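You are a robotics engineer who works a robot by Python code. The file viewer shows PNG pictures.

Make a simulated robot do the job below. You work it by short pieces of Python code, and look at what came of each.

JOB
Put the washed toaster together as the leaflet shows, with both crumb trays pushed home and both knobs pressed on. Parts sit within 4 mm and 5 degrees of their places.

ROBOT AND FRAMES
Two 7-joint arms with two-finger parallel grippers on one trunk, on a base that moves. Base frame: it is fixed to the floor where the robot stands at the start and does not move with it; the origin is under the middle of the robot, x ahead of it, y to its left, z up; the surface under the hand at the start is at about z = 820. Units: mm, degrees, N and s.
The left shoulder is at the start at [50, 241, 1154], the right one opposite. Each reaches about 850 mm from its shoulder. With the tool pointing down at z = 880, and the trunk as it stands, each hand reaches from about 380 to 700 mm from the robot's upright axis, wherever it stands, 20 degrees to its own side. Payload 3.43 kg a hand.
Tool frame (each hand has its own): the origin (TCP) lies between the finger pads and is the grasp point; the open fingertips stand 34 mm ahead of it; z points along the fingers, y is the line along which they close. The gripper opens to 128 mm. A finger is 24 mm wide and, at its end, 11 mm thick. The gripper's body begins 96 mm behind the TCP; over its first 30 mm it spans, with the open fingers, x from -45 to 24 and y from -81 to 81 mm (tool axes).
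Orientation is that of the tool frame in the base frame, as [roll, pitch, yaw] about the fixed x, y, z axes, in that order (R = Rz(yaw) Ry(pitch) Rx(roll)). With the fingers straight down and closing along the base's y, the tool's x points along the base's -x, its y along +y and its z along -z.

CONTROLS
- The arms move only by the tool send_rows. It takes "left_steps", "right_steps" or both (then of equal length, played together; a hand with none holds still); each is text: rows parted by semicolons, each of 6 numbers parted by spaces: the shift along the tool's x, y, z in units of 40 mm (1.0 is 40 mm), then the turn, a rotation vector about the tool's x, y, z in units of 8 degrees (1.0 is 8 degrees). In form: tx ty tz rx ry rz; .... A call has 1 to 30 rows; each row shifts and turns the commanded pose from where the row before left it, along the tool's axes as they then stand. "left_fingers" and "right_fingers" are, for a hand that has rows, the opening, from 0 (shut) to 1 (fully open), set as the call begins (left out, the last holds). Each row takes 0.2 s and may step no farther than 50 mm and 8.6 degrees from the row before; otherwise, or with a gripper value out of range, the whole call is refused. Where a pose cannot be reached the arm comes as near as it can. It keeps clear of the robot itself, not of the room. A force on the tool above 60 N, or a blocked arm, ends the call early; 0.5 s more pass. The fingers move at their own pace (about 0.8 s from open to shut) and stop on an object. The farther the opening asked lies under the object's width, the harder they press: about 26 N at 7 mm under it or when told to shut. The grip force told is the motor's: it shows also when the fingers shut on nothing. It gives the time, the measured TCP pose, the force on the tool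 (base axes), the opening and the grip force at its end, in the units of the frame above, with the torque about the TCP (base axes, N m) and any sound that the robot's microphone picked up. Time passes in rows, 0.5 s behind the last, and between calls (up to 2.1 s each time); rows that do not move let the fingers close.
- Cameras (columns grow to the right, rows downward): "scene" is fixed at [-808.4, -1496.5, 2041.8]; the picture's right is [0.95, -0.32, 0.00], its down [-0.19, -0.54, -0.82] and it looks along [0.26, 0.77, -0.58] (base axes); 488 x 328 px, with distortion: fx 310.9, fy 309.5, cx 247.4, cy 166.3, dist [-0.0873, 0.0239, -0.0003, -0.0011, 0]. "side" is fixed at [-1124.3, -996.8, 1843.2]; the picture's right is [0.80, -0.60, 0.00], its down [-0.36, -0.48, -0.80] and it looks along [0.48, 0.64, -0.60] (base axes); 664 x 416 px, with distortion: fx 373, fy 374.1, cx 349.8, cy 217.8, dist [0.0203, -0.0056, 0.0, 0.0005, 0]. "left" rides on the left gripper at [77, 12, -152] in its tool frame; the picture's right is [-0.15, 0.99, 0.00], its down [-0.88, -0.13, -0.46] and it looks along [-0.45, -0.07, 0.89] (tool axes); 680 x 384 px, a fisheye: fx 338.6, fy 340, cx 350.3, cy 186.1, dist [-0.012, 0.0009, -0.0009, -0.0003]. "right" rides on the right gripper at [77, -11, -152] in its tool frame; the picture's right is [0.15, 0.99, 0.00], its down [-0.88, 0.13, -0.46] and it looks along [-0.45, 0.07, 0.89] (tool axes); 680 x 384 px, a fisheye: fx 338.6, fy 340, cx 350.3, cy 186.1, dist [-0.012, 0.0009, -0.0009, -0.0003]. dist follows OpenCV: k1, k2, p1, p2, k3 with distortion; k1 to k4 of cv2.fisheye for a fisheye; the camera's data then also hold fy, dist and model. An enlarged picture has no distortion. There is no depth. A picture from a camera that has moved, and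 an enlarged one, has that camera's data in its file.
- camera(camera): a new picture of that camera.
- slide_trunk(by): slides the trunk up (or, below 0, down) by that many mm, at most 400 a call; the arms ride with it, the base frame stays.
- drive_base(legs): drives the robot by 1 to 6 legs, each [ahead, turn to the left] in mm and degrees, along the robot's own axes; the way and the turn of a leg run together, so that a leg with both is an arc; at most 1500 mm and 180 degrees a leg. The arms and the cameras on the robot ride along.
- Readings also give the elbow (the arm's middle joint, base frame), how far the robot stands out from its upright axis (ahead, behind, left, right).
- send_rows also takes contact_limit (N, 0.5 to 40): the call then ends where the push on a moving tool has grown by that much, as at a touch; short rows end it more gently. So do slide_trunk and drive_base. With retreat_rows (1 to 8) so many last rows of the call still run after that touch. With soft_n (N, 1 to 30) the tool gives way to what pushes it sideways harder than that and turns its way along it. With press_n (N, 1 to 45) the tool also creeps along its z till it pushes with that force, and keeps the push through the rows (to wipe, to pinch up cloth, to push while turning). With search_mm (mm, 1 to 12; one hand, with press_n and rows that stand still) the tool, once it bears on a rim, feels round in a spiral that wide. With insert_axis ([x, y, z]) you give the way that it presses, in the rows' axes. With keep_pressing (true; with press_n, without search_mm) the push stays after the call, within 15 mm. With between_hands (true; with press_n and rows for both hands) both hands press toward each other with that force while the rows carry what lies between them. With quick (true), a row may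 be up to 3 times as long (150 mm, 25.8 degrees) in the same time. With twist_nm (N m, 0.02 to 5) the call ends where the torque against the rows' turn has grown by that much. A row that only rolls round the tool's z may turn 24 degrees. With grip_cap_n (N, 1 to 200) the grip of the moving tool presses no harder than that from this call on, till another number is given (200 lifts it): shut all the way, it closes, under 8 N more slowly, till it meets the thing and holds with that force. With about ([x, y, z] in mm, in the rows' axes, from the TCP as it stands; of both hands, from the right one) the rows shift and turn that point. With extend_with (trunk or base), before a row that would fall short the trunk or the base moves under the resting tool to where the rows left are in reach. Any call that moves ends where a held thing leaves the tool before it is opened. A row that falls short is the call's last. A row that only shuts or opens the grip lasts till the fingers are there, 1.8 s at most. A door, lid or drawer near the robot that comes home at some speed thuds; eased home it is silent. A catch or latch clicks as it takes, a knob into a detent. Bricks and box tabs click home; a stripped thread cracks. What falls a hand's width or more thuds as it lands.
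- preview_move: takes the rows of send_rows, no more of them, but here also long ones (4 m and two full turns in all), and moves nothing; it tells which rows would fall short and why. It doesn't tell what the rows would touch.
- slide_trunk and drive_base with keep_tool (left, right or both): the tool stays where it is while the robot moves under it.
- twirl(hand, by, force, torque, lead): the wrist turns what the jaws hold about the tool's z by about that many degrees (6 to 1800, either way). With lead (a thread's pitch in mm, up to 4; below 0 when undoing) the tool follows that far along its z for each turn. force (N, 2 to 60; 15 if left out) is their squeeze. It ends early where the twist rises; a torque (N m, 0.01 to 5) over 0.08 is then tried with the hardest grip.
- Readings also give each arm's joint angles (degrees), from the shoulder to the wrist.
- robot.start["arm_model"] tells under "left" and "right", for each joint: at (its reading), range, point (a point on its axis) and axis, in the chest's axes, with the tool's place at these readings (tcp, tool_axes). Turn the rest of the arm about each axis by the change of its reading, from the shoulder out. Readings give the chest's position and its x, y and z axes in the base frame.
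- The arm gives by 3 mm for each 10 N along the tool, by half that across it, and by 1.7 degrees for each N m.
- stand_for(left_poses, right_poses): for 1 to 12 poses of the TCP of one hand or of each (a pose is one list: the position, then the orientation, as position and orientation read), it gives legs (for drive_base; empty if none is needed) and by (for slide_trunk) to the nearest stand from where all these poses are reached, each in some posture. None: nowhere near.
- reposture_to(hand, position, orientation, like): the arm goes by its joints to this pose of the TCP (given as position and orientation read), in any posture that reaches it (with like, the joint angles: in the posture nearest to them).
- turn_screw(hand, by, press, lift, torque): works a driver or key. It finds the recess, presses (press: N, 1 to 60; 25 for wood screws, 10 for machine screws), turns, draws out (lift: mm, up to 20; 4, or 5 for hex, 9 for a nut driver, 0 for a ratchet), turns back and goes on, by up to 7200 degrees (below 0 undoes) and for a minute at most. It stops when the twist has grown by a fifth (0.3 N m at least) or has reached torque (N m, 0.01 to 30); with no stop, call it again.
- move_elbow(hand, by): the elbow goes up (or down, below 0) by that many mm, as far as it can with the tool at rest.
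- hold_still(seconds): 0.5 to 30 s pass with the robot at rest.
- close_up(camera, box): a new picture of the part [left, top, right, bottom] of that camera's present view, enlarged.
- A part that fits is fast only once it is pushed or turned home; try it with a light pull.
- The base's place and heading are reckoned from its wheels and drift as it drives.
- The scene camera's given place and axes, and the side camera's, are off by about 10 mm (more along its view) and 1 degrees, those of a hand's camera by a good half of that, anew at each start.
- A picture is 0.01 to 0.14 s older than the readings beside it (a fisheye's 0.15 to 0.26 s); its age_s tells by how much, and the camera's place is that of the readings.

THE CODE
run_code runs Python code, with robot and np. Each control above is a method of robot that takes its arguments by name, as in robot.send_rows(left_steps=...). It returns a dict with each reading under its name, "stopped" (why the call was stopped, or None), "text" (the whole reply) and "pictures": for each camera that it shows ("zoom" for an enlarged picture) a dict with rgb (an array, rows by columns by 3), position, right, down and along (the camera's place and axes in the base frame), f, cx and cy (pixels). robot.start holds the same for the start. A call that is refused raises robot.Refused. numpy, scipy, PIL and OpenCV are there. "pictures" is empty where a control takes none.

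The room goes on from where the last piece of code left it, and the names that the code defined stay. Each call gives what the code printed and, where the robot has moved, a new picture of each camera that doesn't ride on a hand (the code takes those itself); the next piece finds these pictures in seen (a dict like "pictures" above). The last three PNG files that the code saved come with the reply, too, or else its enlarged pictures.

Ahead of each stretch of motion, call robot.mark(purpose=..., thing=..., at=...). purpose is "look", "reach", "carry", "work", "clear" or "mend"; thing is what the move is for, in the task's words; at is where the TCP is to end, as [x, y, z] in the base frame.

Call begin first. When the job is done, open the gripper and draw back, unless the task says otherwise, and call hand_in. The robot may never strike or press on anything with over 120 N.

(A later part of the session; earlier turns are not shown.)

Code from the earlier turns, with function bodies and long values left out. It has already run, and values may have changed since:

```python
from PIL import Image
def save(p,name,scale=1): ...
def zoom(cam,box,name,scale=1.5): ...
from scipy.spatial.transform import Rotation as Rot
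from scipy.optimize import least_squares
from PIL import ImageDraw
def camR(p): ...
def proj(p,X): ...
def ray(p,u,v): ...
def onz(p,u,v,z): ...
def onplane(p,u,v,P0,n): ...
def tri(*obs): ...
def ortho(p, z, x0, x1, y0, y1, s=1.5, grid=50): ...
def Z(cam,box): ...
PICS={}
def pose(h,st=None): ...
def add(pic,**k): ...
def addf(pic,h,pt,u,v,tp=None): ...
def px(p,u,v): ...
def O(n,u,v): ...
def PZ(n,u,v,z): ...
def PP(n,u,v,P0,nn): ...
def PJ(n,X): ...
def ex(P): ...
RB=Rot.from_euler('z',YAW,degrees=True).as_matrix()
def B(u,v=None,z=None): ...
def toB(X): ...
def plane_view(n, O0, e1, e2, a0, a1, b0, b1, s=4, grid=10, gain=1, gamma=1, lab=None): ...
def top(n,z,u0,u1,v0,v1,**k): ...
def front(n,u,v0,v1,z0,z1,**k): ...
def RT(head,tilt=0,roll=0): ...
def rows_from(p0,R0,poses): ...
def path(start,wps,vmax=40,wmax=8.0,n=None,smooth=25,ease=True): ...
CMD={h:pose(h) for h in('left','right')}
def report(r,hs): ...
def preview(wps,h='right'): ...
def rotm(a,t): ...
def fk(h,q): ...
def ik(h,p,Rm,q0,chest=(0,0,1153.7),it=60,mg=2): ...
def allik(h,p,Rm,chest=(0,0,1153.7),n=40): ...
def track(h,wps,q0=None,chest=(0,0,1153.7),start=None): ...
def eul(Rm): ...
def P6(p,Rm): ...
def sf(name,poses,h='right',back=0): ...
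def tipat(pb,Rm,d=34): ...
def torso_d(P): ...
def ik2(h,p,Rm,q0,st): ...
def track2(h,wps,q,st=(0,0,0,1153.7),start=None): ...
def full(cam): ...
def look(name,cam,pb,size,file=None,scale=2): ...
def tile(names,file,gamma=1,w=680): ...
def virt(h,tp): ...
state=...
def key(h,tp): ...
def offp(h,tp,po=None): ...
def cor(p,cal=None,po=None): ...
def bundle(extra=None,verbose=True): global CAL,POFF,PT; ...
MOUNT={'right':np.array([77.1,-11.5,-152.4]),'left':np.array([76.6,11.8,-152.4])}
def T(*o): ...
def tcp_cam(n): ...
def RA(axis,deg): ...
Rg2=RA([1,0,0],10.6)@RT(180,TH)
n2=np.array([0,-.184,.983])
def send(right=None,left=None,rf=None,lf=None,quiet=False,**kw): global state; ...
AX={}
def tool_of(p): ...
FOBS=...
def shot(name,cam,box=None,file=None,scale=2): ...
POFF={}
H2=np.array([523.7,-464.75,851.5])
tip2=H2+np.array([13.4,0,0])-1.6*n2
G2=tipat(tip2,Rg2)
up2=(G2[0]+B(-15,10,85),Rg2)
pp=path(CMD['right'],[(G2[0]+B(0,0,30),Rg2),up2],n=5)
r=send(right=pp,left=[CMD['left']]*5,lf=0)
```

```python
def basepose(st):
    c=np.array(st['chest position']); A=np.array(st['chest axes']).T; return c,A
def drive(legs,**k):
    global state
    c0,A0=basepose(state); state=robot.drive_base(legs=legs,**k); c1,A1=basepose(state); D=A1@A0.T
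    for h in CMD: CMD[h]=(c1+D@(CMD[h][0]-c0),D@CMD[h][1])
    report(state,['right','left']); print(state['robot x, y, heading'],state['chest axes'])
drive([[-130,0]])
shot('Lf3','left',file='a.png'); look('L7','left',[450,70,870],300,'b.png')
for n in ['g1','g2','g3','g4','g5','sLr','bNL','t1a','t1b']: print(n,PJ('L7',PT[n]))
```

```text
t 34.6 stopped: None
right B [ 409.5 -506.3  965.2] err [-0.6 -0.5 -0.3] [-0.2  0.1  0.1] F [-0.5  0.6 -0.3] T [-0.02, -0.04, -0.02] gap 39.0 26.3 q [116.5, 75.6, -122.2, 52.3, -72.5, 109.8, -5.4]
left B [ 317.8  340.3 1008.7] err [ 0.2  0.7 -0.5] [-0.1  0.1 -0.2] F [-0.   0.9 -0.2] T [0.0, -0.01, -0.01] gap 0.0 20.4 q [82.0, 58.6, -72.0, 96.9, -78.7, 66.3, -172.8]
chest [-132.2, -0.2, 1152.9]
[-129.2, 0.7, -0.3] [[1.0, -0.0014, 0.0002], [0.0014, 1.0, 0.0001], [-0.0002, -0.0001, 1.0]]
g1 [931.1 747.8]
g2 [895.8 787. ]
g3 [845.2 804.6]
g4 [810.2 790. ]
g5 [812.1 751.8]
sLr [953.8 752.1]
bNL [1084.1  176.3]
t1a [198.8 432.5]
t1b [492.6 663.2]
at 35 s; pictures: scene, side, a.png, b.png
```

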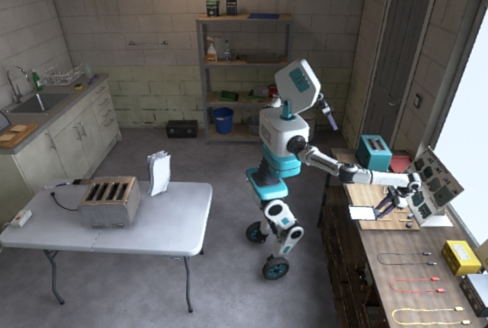

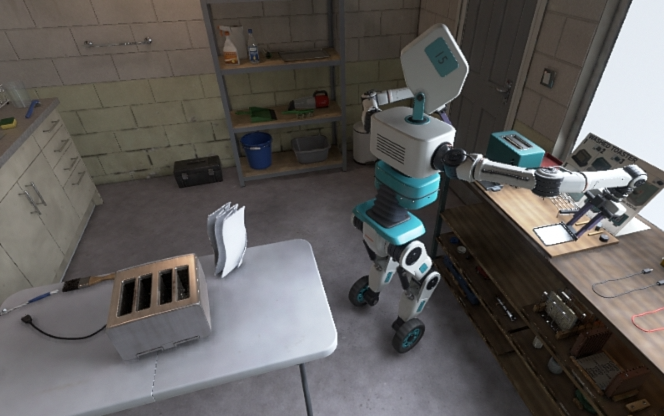

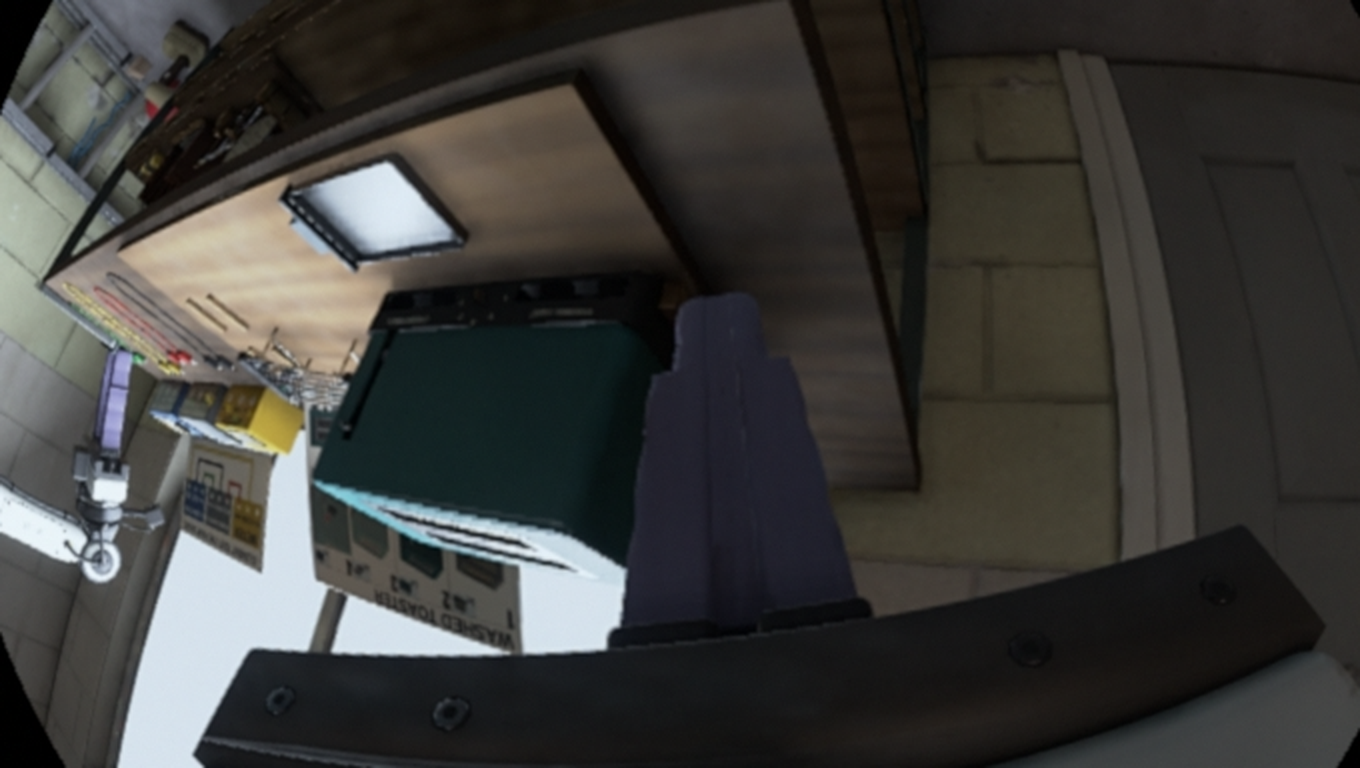

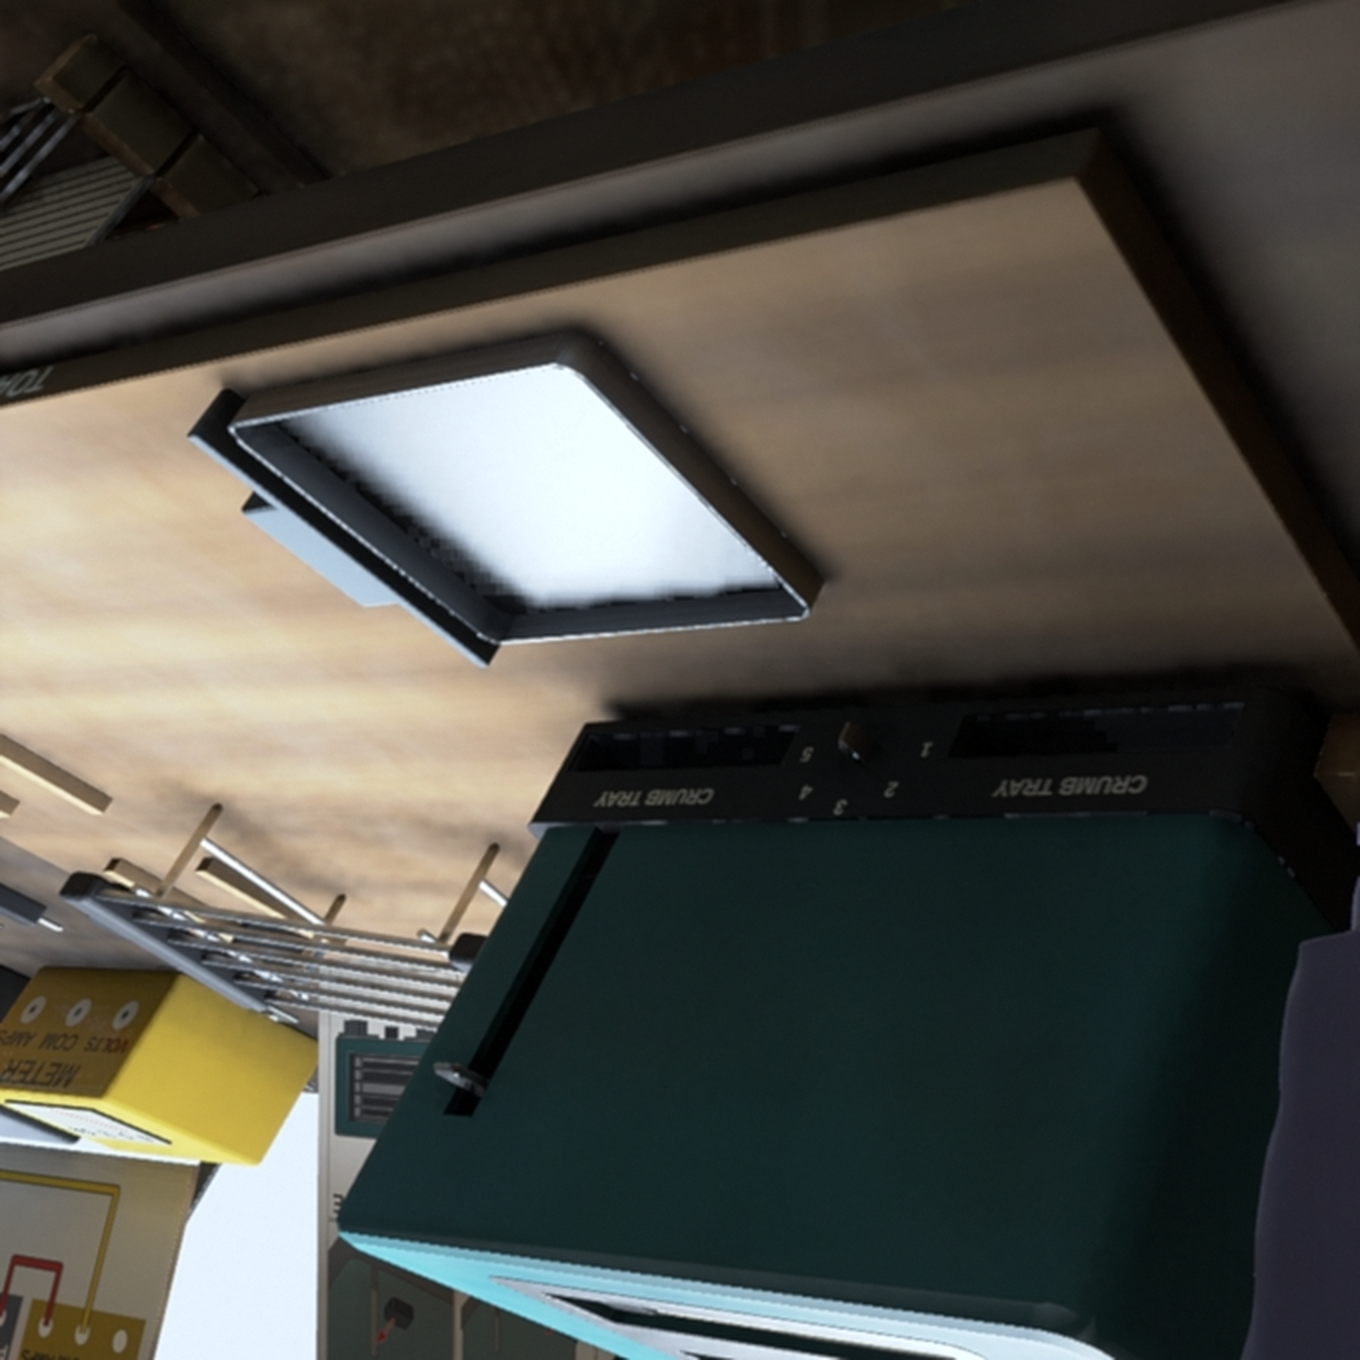

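```python
def reg(pic,obs,sig=(2,2,1.2,.2,.2,.3)):
    p=PICS[pic]; k=key(p['cam'],p['tool']); X=np.array([PT[n] for n in obs]); uv=(np.array(list(obs.values()))+.5)/p['scale']-.5
    def res(x):
        q=cor(p,None,{k:x}); return np.r_[((proj(q,X)-uv)/np.hypot(.8,.3*q['f']/np.linalg.norm(X-q['position'],axis=1))[:,None]).ravel(),x/np.array(sig)]
    s=least_squares(res,np.zeros(6)); POFF[k]=s.x; print('reg',pic,'off',toB(s.x[:3]),np.round(toB(s.x[3:]),2).tolist(),'rms %.2f'%np.sqrt(np.mean(s.fun[:-6]**2)),'tcp',toB(offp(p['cam'],p['tool'])[0]))
L7obs=dict(g1=(927,749),g2=(891,789),g3=(840,806),g4=(806,792),g5=(807,754),sLr=(948,755),bNL=(1077,177),t1a=(187,436),t1b=(486,667))
reg('L7',L7obs)
RI=RT(0,20)
w2=[tipat([385,-380,945],RT(225,20)),tipat([320,-140,940],RT(295,20)),tipat([292,60,915],RT(350,20)),tipat([298,146.6,885],RI),tipat([313,146.6,859.4],RI)]
pp=path(CMD['right'],w2,smooth=30,wmax=8.3); print(len(pp))
rr=preview(pp[:29]+[tipat([450,146.6,859.4],RI)])
if 'every row' in rr['text']:
    r=send(right=pp)
    shot('Tref2','right',[270,215,430,330],'a.png'); look('L8','left',[430,140,860],200,'b.png')
```

```text
reg L7 off [ 0.5 -0.2 -0.8] [0.21, -0.14, 0.03] rms 0.42 tcp [ 318.   340.4 1007.8]
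25
every row is in reach
t 40.1 stopped: None
right B [298.6 146.2 888.7] err [-2.8 -0.4 -2.6] [-0.2  0.1  0.2] F [-0.7  0.6 -0.2] T [-0.03, -0.01, 0.0] gap 39.0 26.0 q [100.5, 0.0, -108.7, 91.3, -98.6, 78.5, -67.1]
right joints allow a turn about the tool's z of [260.0, -100.0]
chest [-131.0, 0.6, 1152.4]
at 40 s; pictures: scene, side, a.png, b.png
```

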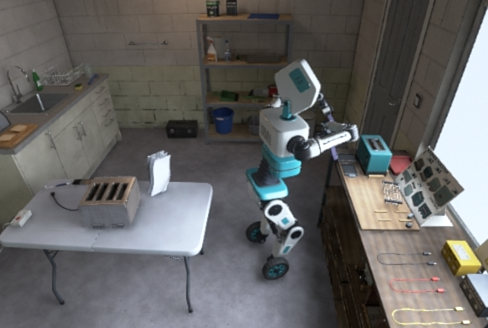

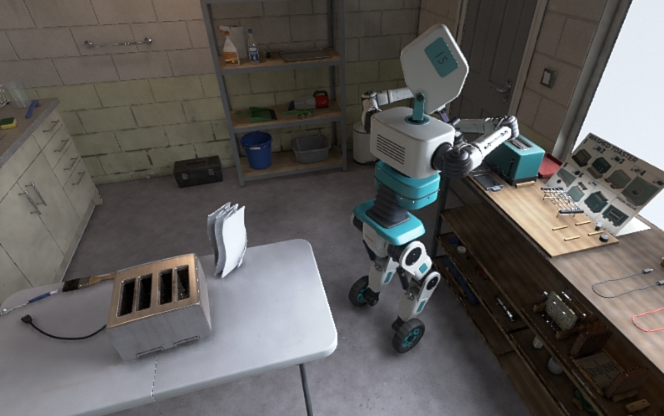

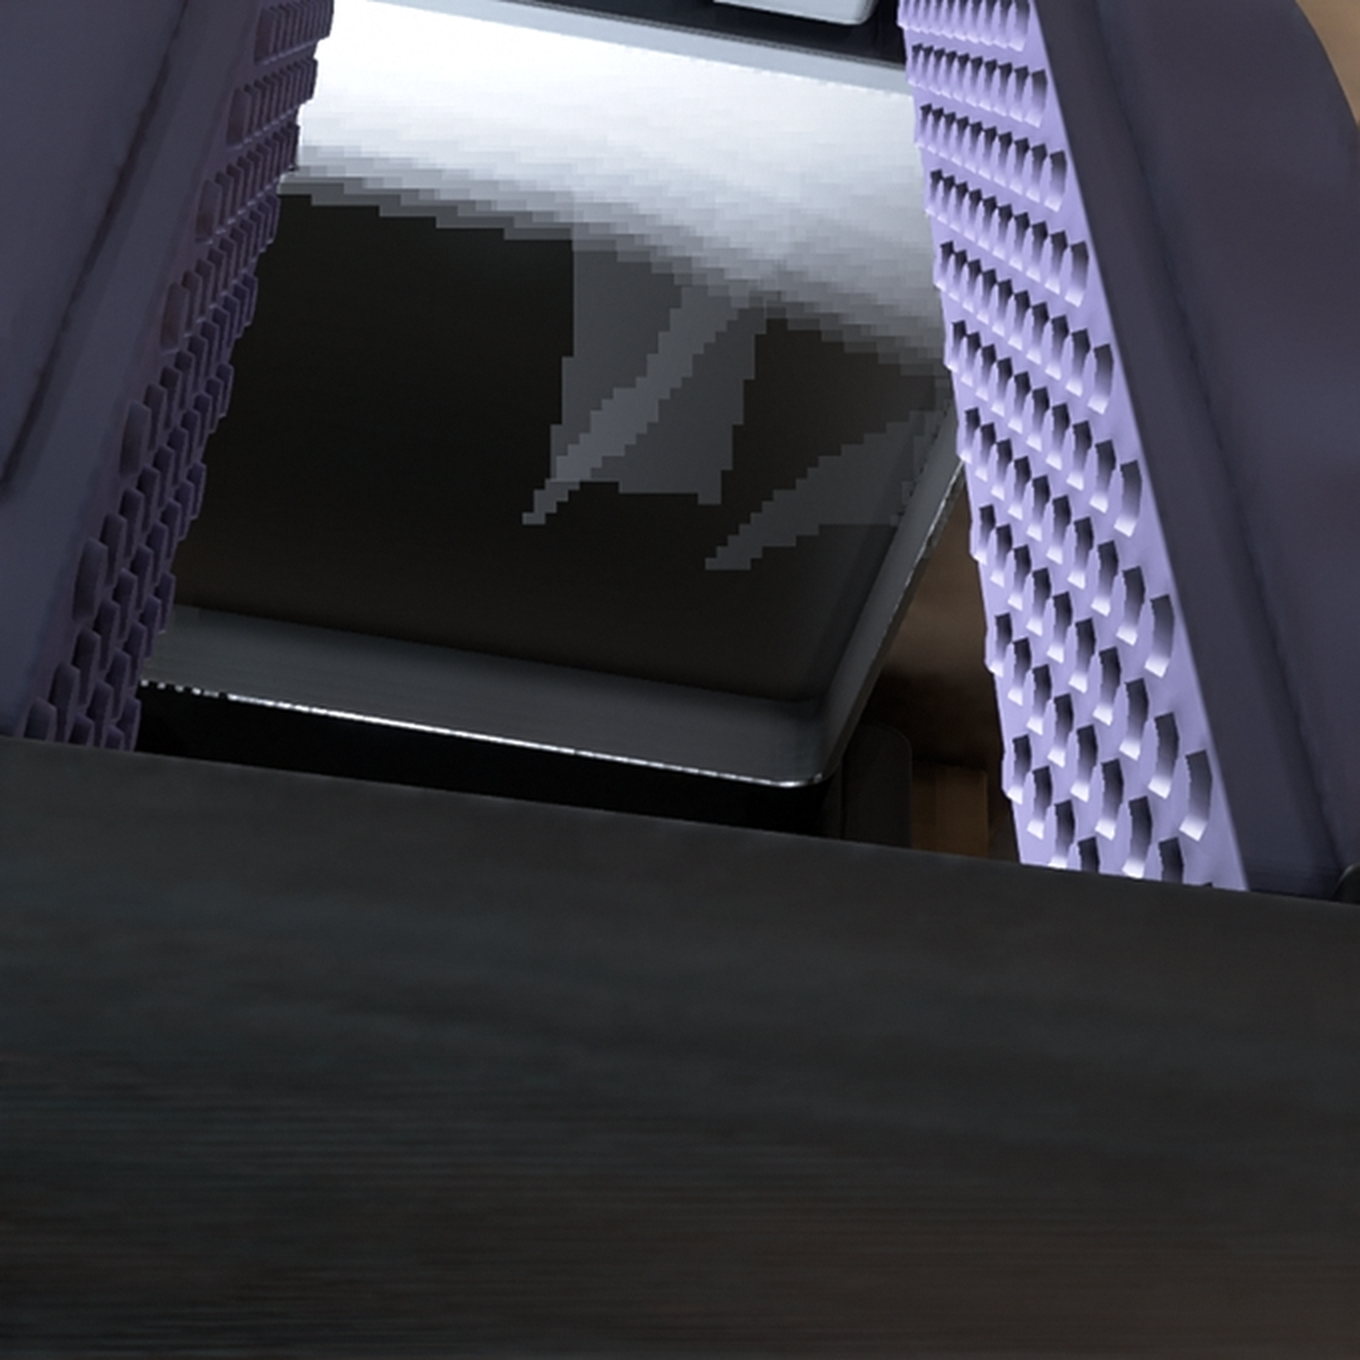

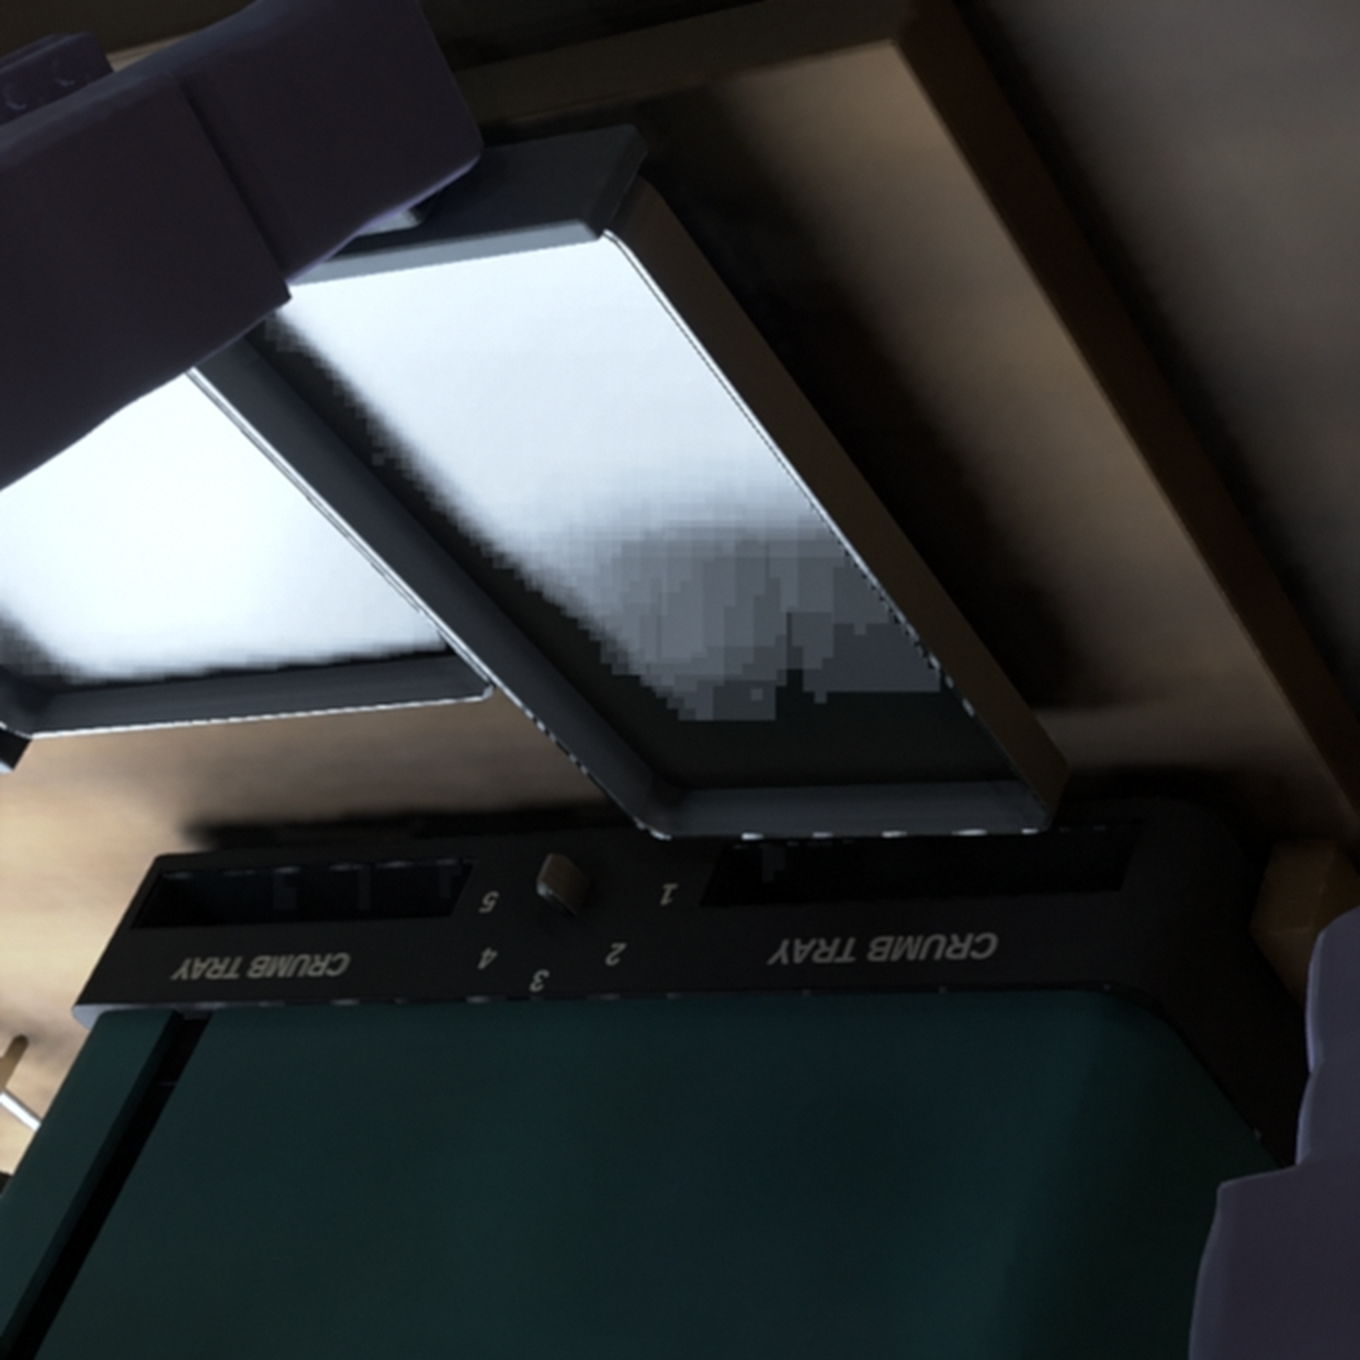

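```python
reg('L8',dict(g1=(668,894),g2=(615,954),g3=(540,980),g4=(487,958),g5=(489,902),sLr=(699,906),bNL=(897,40),t1b=(10,771)))
def gam(n,file,g=.5,pts=None):
    p=PICS[n]; a=((p['rgb']/255)**g*255).astype(np.uint8); s=p['scale']; im=Image.fromarray(a).resize((int(round(a.shape[1]*s)),int(round(a.shape[0]*s))),Image.LANCZOS); d=ImageDraw.Draw(im)
    for L_ in (pts or []):
        uv=PJ(n,B(np.array(L_,float).reshape(-1,3)))
        if len(uv)>1: d.line([tuple(x) for x in uv],fill='red')
        else: x,y=uv[0]; d.ellipse([x-3,y-3,x+3,y+3],outline='red')
    im.save(file)
shot('Rf3','right'); gam('Rf3','a.png',.6)
shot('R14','right',[325,262,395,312]); gam('R14','b.png',.45)
look('L9','left',[460,146,858],100); gam('L9','c.png',.45)
```

```text
reg L8 off [ 0.1 -0.3 -0.1] [0.1, 0.02, -0.01] rms 0.61 tcp [ 317.3  340.1 1008.5]
at 40 s; pictures: a.png, b.png, c.png
```

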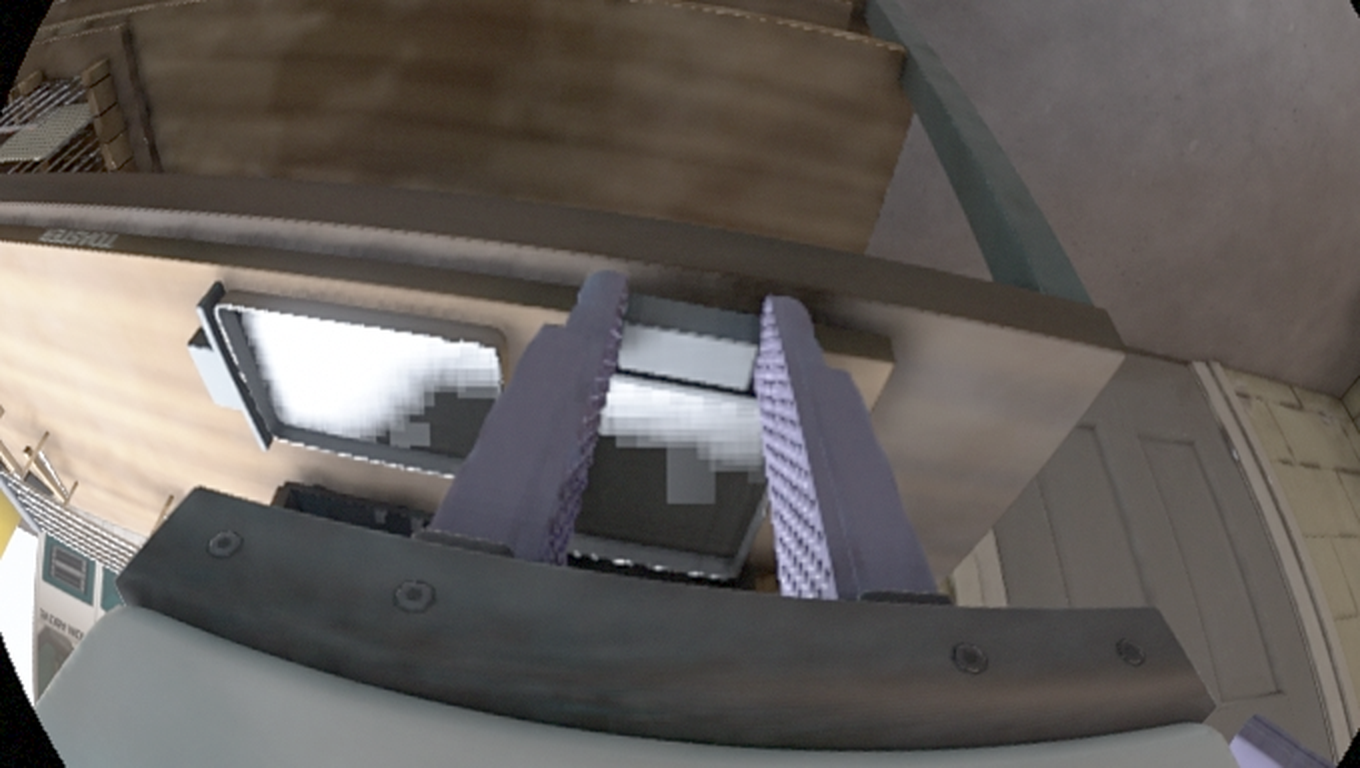

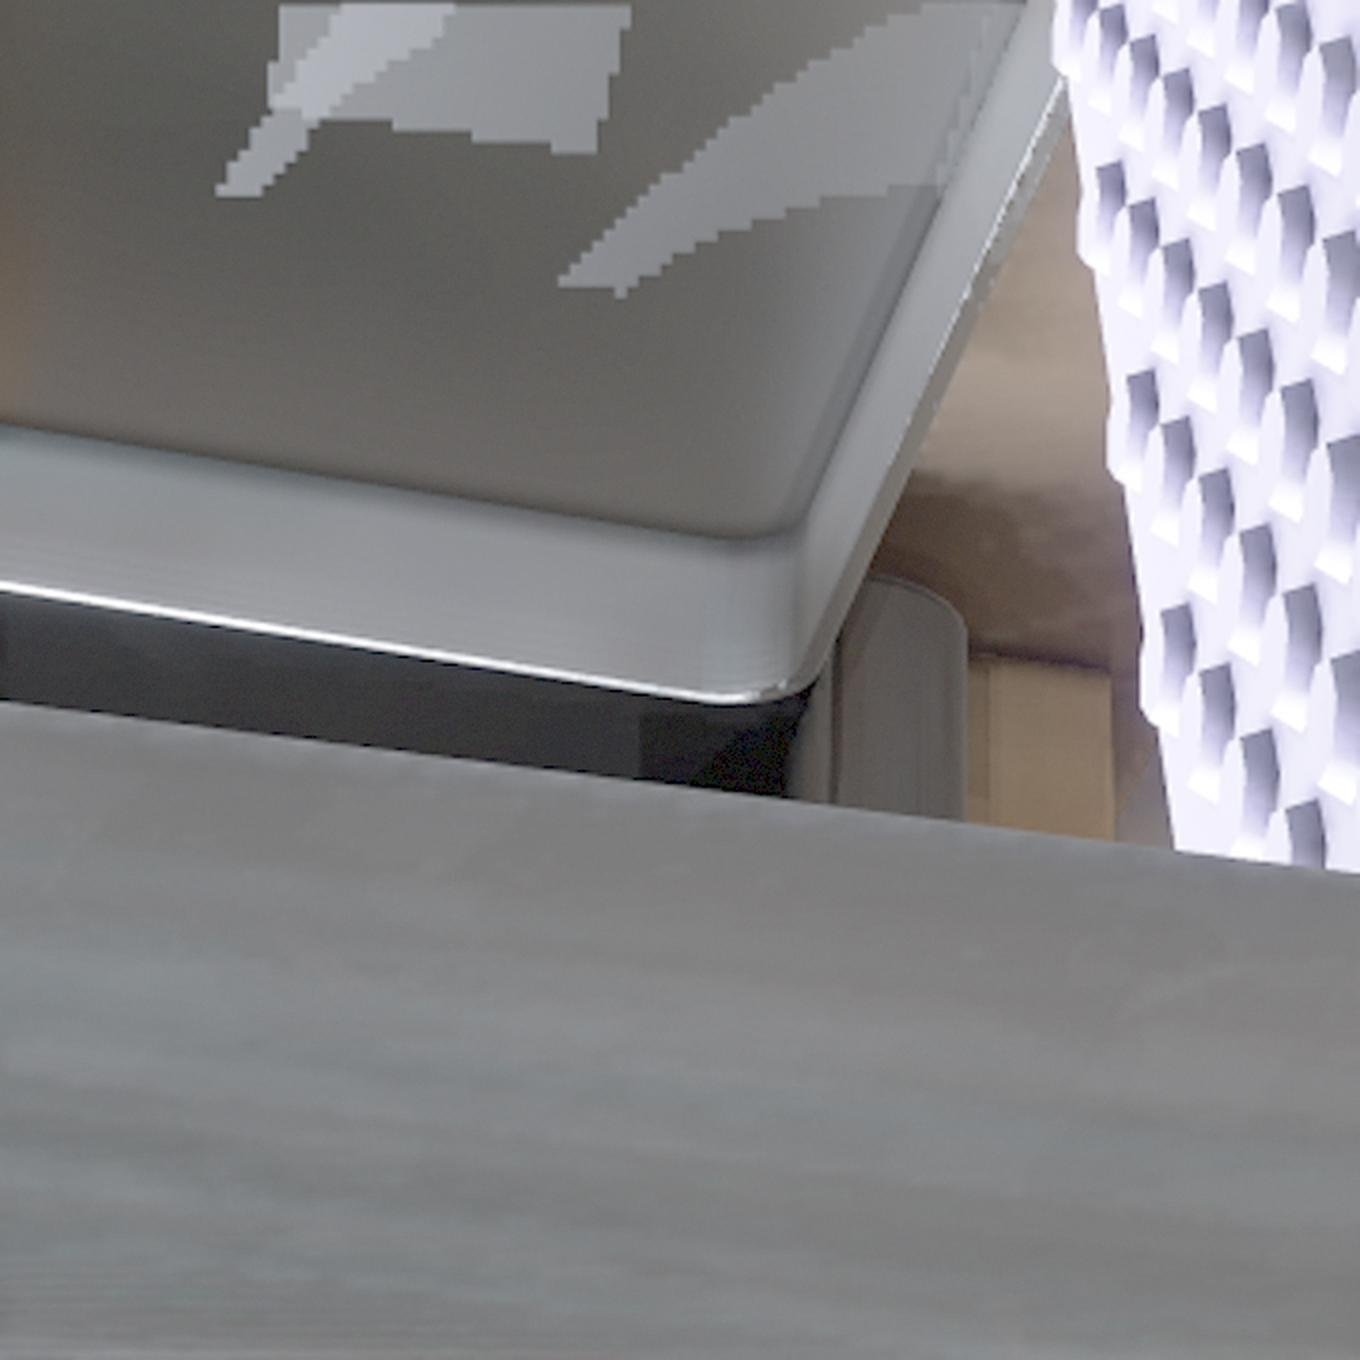

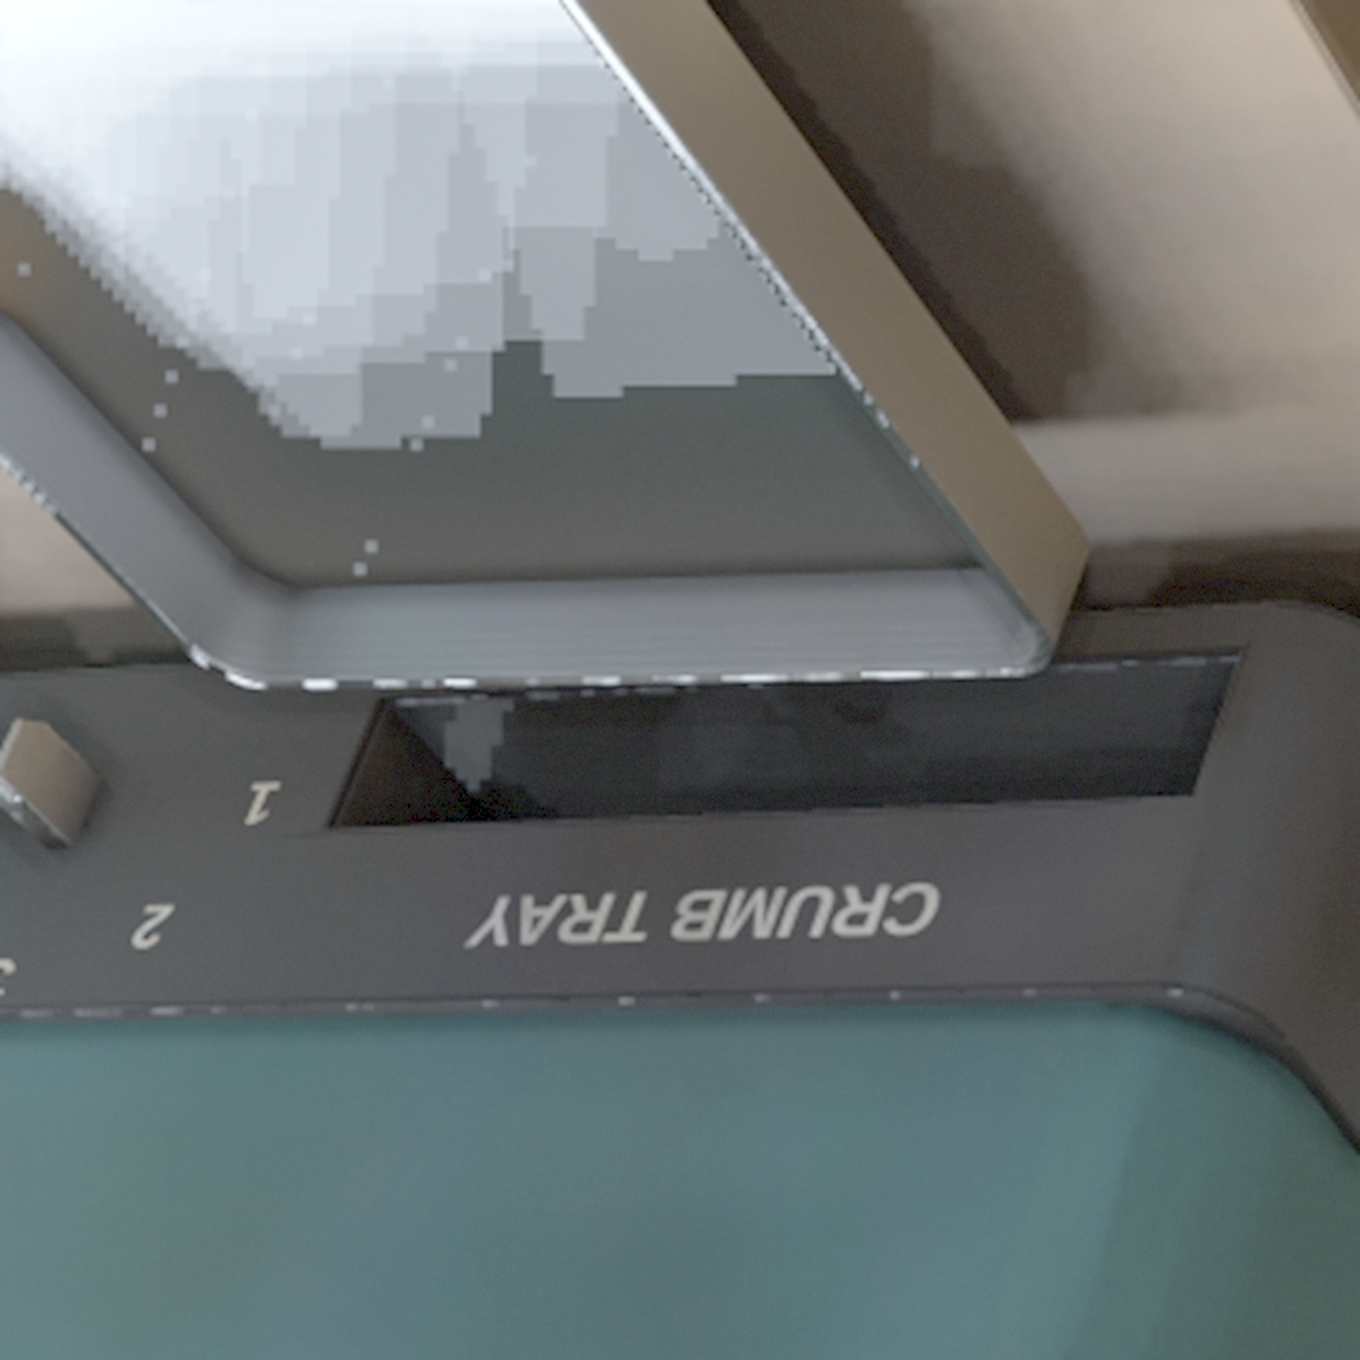

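```python
shot('R15','right',[80,120,250,280]); gam('R15','a.png',.6)
shot('R16','right',[400,130,490,220]); tile(['R16'],'b.png',.6)
sl=[toB(PP('L9',u,v,B(466.8,0,0),B(1,0,0))) for u,v in[(383,700),(1247,652),(1194,795),(329,828)]]; print(sl)
print([toB(PP('L8',u,v,B(466.8,0,0),B(1,0,0))) for u,v in[(163,872),(477,859),(453,916),(131,929)]])
print(PJ('L9',PT['g1']),PJ('L9',PT['g2']))
```

```text
[array([466.8, 103.6, 850.6]), array([466.8, 192. , 850.5]), array([466.8, 191.4, 864.8]), array([466.8, 103.6, 864.5])]
[array([466.8, -44.1, 849.7]), array([466.8,  43. , 850.8]), array([466.8,  43.9, 864.3]), array([466.8, -44.4, 864.1])]
[259.4 806. ] [150.9 927.1]
at 40 s; pictures: a.png, b.png
```

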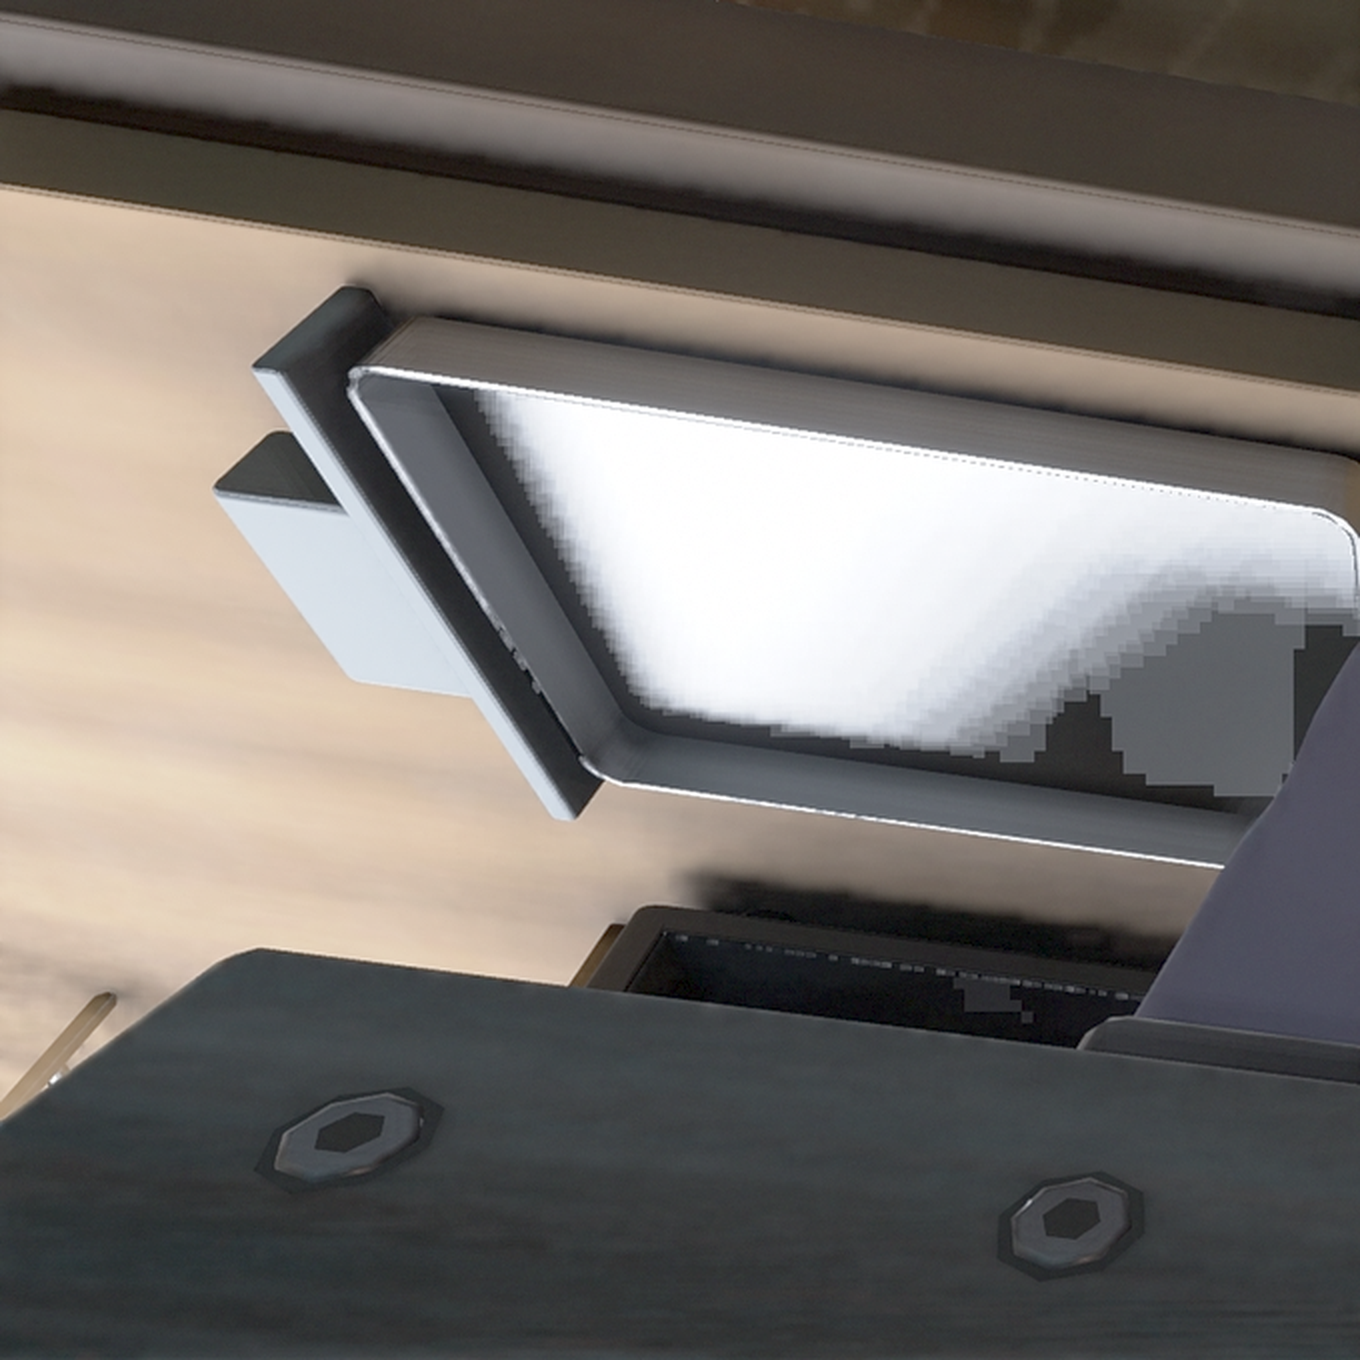

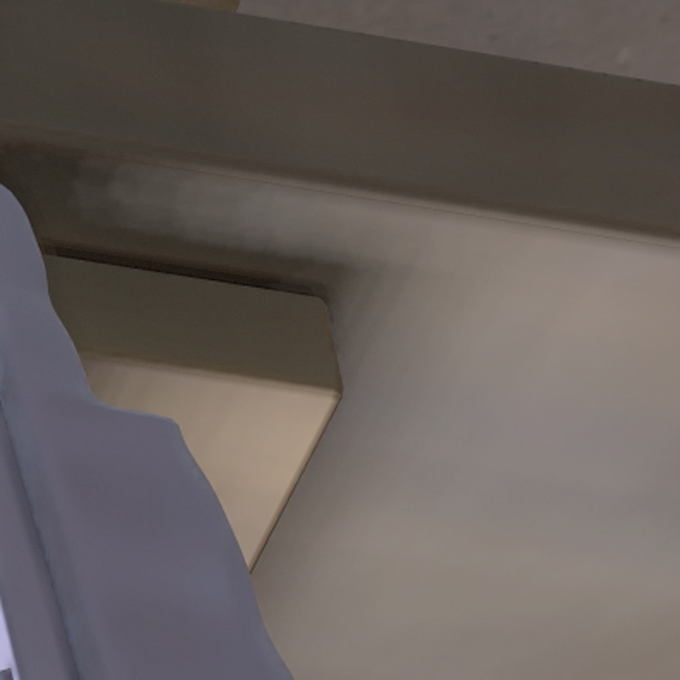

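```python
def regm(obs,sig=(2,2,1.5,.2,.2,.3)):
    p0=PICS[obs[0][0]]; k=key(p0['cam'],p0['tool'])
    for o in obs: assert np.linalg.norm(PICS[o[0]]['position']-p0['position'])<.6,o; PICS[o[0]]['tool']=p0['tool']
    def res(x):
        r=[]
        for pic,n,u,v in obs:
            q=cor(pic,None,{k:x}); X=PT[n] if isinstance(n,str) else B(n); r+=list((proj(q,X)-px(q,u,v))/np.hypot(.8,.3*q['f']/np.linalg.norm(X-q['position'])))
        return np.r_[r,x/np.array(sig)]
    s=least_squares(res,np.zeros(6)); POFF[k]=s.x; print('reg off',toB(s.x[:3]),np.round(toB(s.x[3:]),2).tolist(),'rms %.2f'%np.sqrt(np.mean(s.fun[:-6]**2)),'tcp',toB(offp(p0['cam'],p0['tool'])[0]))
    return offp(p0['cam'],p0['tool'])
tp=regm([('R15','t1a',252,367),('R15','t1b',556,821),('R15',(466.8,-44.4,850.4),665,931),('R16','bNL',342,396),('R14',(466.8,191.7,856),800,740)][:4]); print(toB(CMD['right'][0]))
print('slot left edge seen from right cam',[toB(PP('R14',u,v,B(466.8,0,0),B(1,0,0))) for u,v in[(812,700),(786,795)]])
def tray_lines(d):
    W,Lt,H,Wf,ct,cb=d
    return dict(rl=((0,W,0),(1,0,0)),rr=((0,-W,0),(1,0,0)),tip=((Lt,0,0),(0,1,0)),bl=((0,W,-H),(1,0,0)),br=((0,-W,-H),(1,0,0)),tipb=((Lt,0,-H),(0,1,0)),fo=((0,0,ct),(0,1,0)),fi=((3.5,0,ct),(0,1,0)),
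      pl=((0,Wf,ct),None),pr=((0,-Wf,ct),None),plb=((0,Wf,cb),None),prb=((0,-Wf,cb),None),hl=((-20,19.4,3.5),None),hr=((-20,-19.4,3.5),None))
def tray_res(x,d,obs):
    Rm=Rot.from_euler('xyz',x[3:],degrees=True).as_matrix(); Ls=tray_lines(d); r=[]
    for (pic,n,u,v) in obs:
        p,a,b=O(pic,u,v); c=toB(p['position']); rd=toB(ray(p,a,b)); P,e=Ls[n]; P=x[:3]+Rm@P
        if e is None:
            w=P-c; w=w-rd*(w@rd); r+=list(w)
        else: nn=np.cross(rd,Rm@e); r.append((P-c)@nn/np.linalg.norm(nn))
    return np.array(r)
o2=[('L9','rl',575,0),('L9','rl',1040,630),('L9','bl',709,0),('L9','bl',1075,525),('L9','rr',0,468),('L9','rr',185,652),('L9','tip',300,691),('L9','tip',1000,679),
    ('L8','rl',613,232),('L8','bl',657,193),('L8','rr',186,374),('L8','pl',585,222),('L8','plb',633,126),('L8','fi',300,284),('L8','fi',595,238),
    ('R14','tip',0,592),('R14','tip',700,704),('R14','rl',1070,105),('R14','rl',835,645),('Tref2','tip',150,688),('Tref2','fi',370,2),('Tref2','fi',905,95)]
for n in('Tref2','R14'): PICS[n]['tool']=PICS['R15']['tool']
o1=[('R15','pr',252,367),('R15','pl',556,821),('R15','prb',344,286),('R15','hr',212,490),('R15','hl',350,680),('R15','rr',400,372),('R15','rr',1300,506),('R15','br',430,318),('R15','br',1330,453),('R15','rl',630,784),('R15','rl',1220,868),
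    ('L2','pr',282,134),('L2','pl',248,448),('L2','rr',330,145),('L2','rr',730,228),('L2','rl',290,440),('L2','rl',670,511),('L2','tip',752,260),('L2','tip',697,495),('L2','hr',197,215),('L2','hl',188,347),
    ('L7','pr',187,436),('L7','pl',486,667),('L7','rl',510,645),('L7','rl',795,620),('L7','tipb',610,350),('L7','tipb',820,572),('L7','br',260,396),('L7','br',560,335),('L7','hr',241,511),('L7','hl',363,607)]
def rs(x): return np.r_[tray_res(x[:6],x[12:],o1),tray_res(x[6:12],x[12:],o2),(x[12:]-[42.5,128.5,10.5,46,6,-9])*.1]
s=least_squares(rs,np.r_[384,-46,846,0,0,90,326,146,862,0,0,0,42.5,128.5,10.5,46,6,-9]); np.set_printoptions(precision=2); print(s.x[:6],s.x[6:12],s.x[12:],np.sqrt(np.mean(s.fun**2))); print(s.fun); TD=s.x[12:]; T1=s.x[:6]; T2=s.x[6:12]; np.set_printoptions(precision=1)
```

```text
reg off [ 0.2 -0.5  0.6] [0.1, 0.03, -0.13] rms 1.35 tcp [297.8 145.8 887.5]
[301.4 146.6 891.3]
slot left edge seen from right cam [array([466.8, 189.3, 854.6]), array([466.8, 187.8, 861. ])]
[380.94 -43.28 851.06   6.96   5.04  85.57] [ 232.59  406.   1044.59   -4.12   35.2   -27.9 ] [-48.16 127.61   4.99 -48.26   1.21 -10.96] 10.010542299941754
[  1.03   0.55   0.44  -3.01   0.3   -5.45   0.65  -1.84   2.65  23.8   12.68  12.41 -19.17 -15.74  -7.43   1.88   0.64   4.7    3.93  -0.48  -4.32
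  -2.97   6.    -1.75  -2.96   0.06  -1.35  -3.66   1.37   0.92   4.54   2.85  -4.97  32.29   3.59   9.18 -34.01   0.62 -13.5   -1.59  -1.11   1.12
  -2.57   0.9   -4.58  -0.53  -1.89  -0.16   3.56   1.26   2.86  31.96   8.77   7.19 -32.87 -14.46  -1.75   2.95  -6.23  -0.89  -8.6    2.97  10.01
 -14.41  -9.67   6.13   2.84 -14.61   3.83  -2.96   5.54  -2.76  -0.37  -1.37   5.45   7.51   3.92   4.77 -25.46  17.18   3.38  -1.56  -6.07  -9.07
  -0.09  -0.55  -9.43  -0.48  -0.2 ]
at 40 s; pictures: none, as the robot has not moved
```

```python
sw=dict(pr='pl',pl='pr',prb='plb',hr='hl',hl='hr',rr='rl',rl='rr',br='bl',bl='br')
o1=[(p,sw.get(n,n),u,v) for p,n,u,v in o1]
s=least_squares(rs,np.r_[384,-46,846,0,0,90,326,146,862,0,0,0,42.5,128.5,10.5,46,6,-9]); np.set_printoptions(precision=2); print(s.x[:6],s.x[6:12],s.x[12:],np.sqrt(np.mean(s.fun**2))); print(s.fun); TD=s.x[12:]; T1=s.x[:6]; T2=s.x[6:12]; np.set_printoptions(precision=1)
print([toB(PP('R14',u,v,B(466.8,0,0),B(1,0,0))) for u,v in[(838,660),(831,800)]])
for n in ['t1a','t1b','bNL']: print(n,PJ('R15' if n!='bNL' else 'R16',PT[n]))
print(PJ('R15',B(466.8,-44.4,850.4)))
```

```text
[383.96 -46.39 846.89   0.03  -0.23  89.96] [323.99 144.89 862.36   1.44   0.66  -0.87] [ 43.4  130.23   9.71  45.98   5.44 -10.66] 0.2554097849081711
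[-0.16 -0.25  0.13 -0.27  0.06 -0.53 -0.21 -0.27  0.09 -0.23 -0.44  0.3   0.1   0.08  0.04 -0.16  0.06  0.08  0.41  0.57  0.17 -0.21 -0.14 -0.03
  0.2   0.25  0.05  0.62  0.01  0.11 -0.02 -0.09 -0.19 -0.41  0.52 -0.24  0.08  0.02  0.03  0.06  0.14 -0.24 -0.28 -0.27  0.23 -0.07  0.01  0.1
  0.29 -0.56 -0.18  0.15 -0.03  0.17  0.46  0.36 -0.31  0.06 -0.28  0.56 -0.11 -0.01  0.31  0.2   0.11 -0.29  0.07 -0.6  -0.56 -0.1  -0.27 -0.18
 -0.04 -0.08  0.09  0.3  -0.11 -0.12 -0.26  0.24 -0.14  0.25  0.33  0.09  0.17 -0.08 -0.   -0.06 -0.17]
[array([466.8, 190.9, 851.7]), array([466.8, 190.6, 861. ])]
t1a [250.2 367.8]
t1b [560.7 816.1]
bNL [341.9 396.9]
[662.2 934.5]
at 40 s; pictures: none, as the robot has not moved
```

```python
def retarget(xm,xd,C):
    Rm=RB@Rot.from_euler('xyz',xm[3:],degrees=True).as_matrix(); Rd=RB@Rot.from_euler('xyz',xd[3:],degrees=True).as_matrix(); D=Rd@Rm.T
    return B(xd[:3])+D@(C[0]-B(xm[:3])),D@C[1]
C0=CMD['right']
def tr2(u,v=147.7,z=862.6): return retarget(T2,np.array([u,v,z,0,0,0.]),C0)
robot.mark(purpose='work',thing='crumb tray',at=tr2(463.3)[0].tolist())
pp=[tr2(326,146.5),tr2(329)]+[tr2(u) for u in np.arange(333,362,4.5)]
r=send(right=pp,contact_limit=6)
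look('L9','left',[460,146,858],100); gam('L9','a.png',.45)
```

```text
t 42.3 stopped: None
right B [333.3 148.2 889.2] err [-3.8 -1.6 -2.1] [-0.2  0.2  0.2] F [ 0.2 -0.7 -0.6] T [0.01, 0.06, 0.02] gap 39.0 26.1 q [99.9, 0.3, -109.4, 84.9, -98.1, 78.1, -74.8]
right joints allow a turn about the tool's z of [250.0, -90.0]
chest [-131.0, 0.6, 1152.4]
at 42 s; pictures: scene, side, a.png
```

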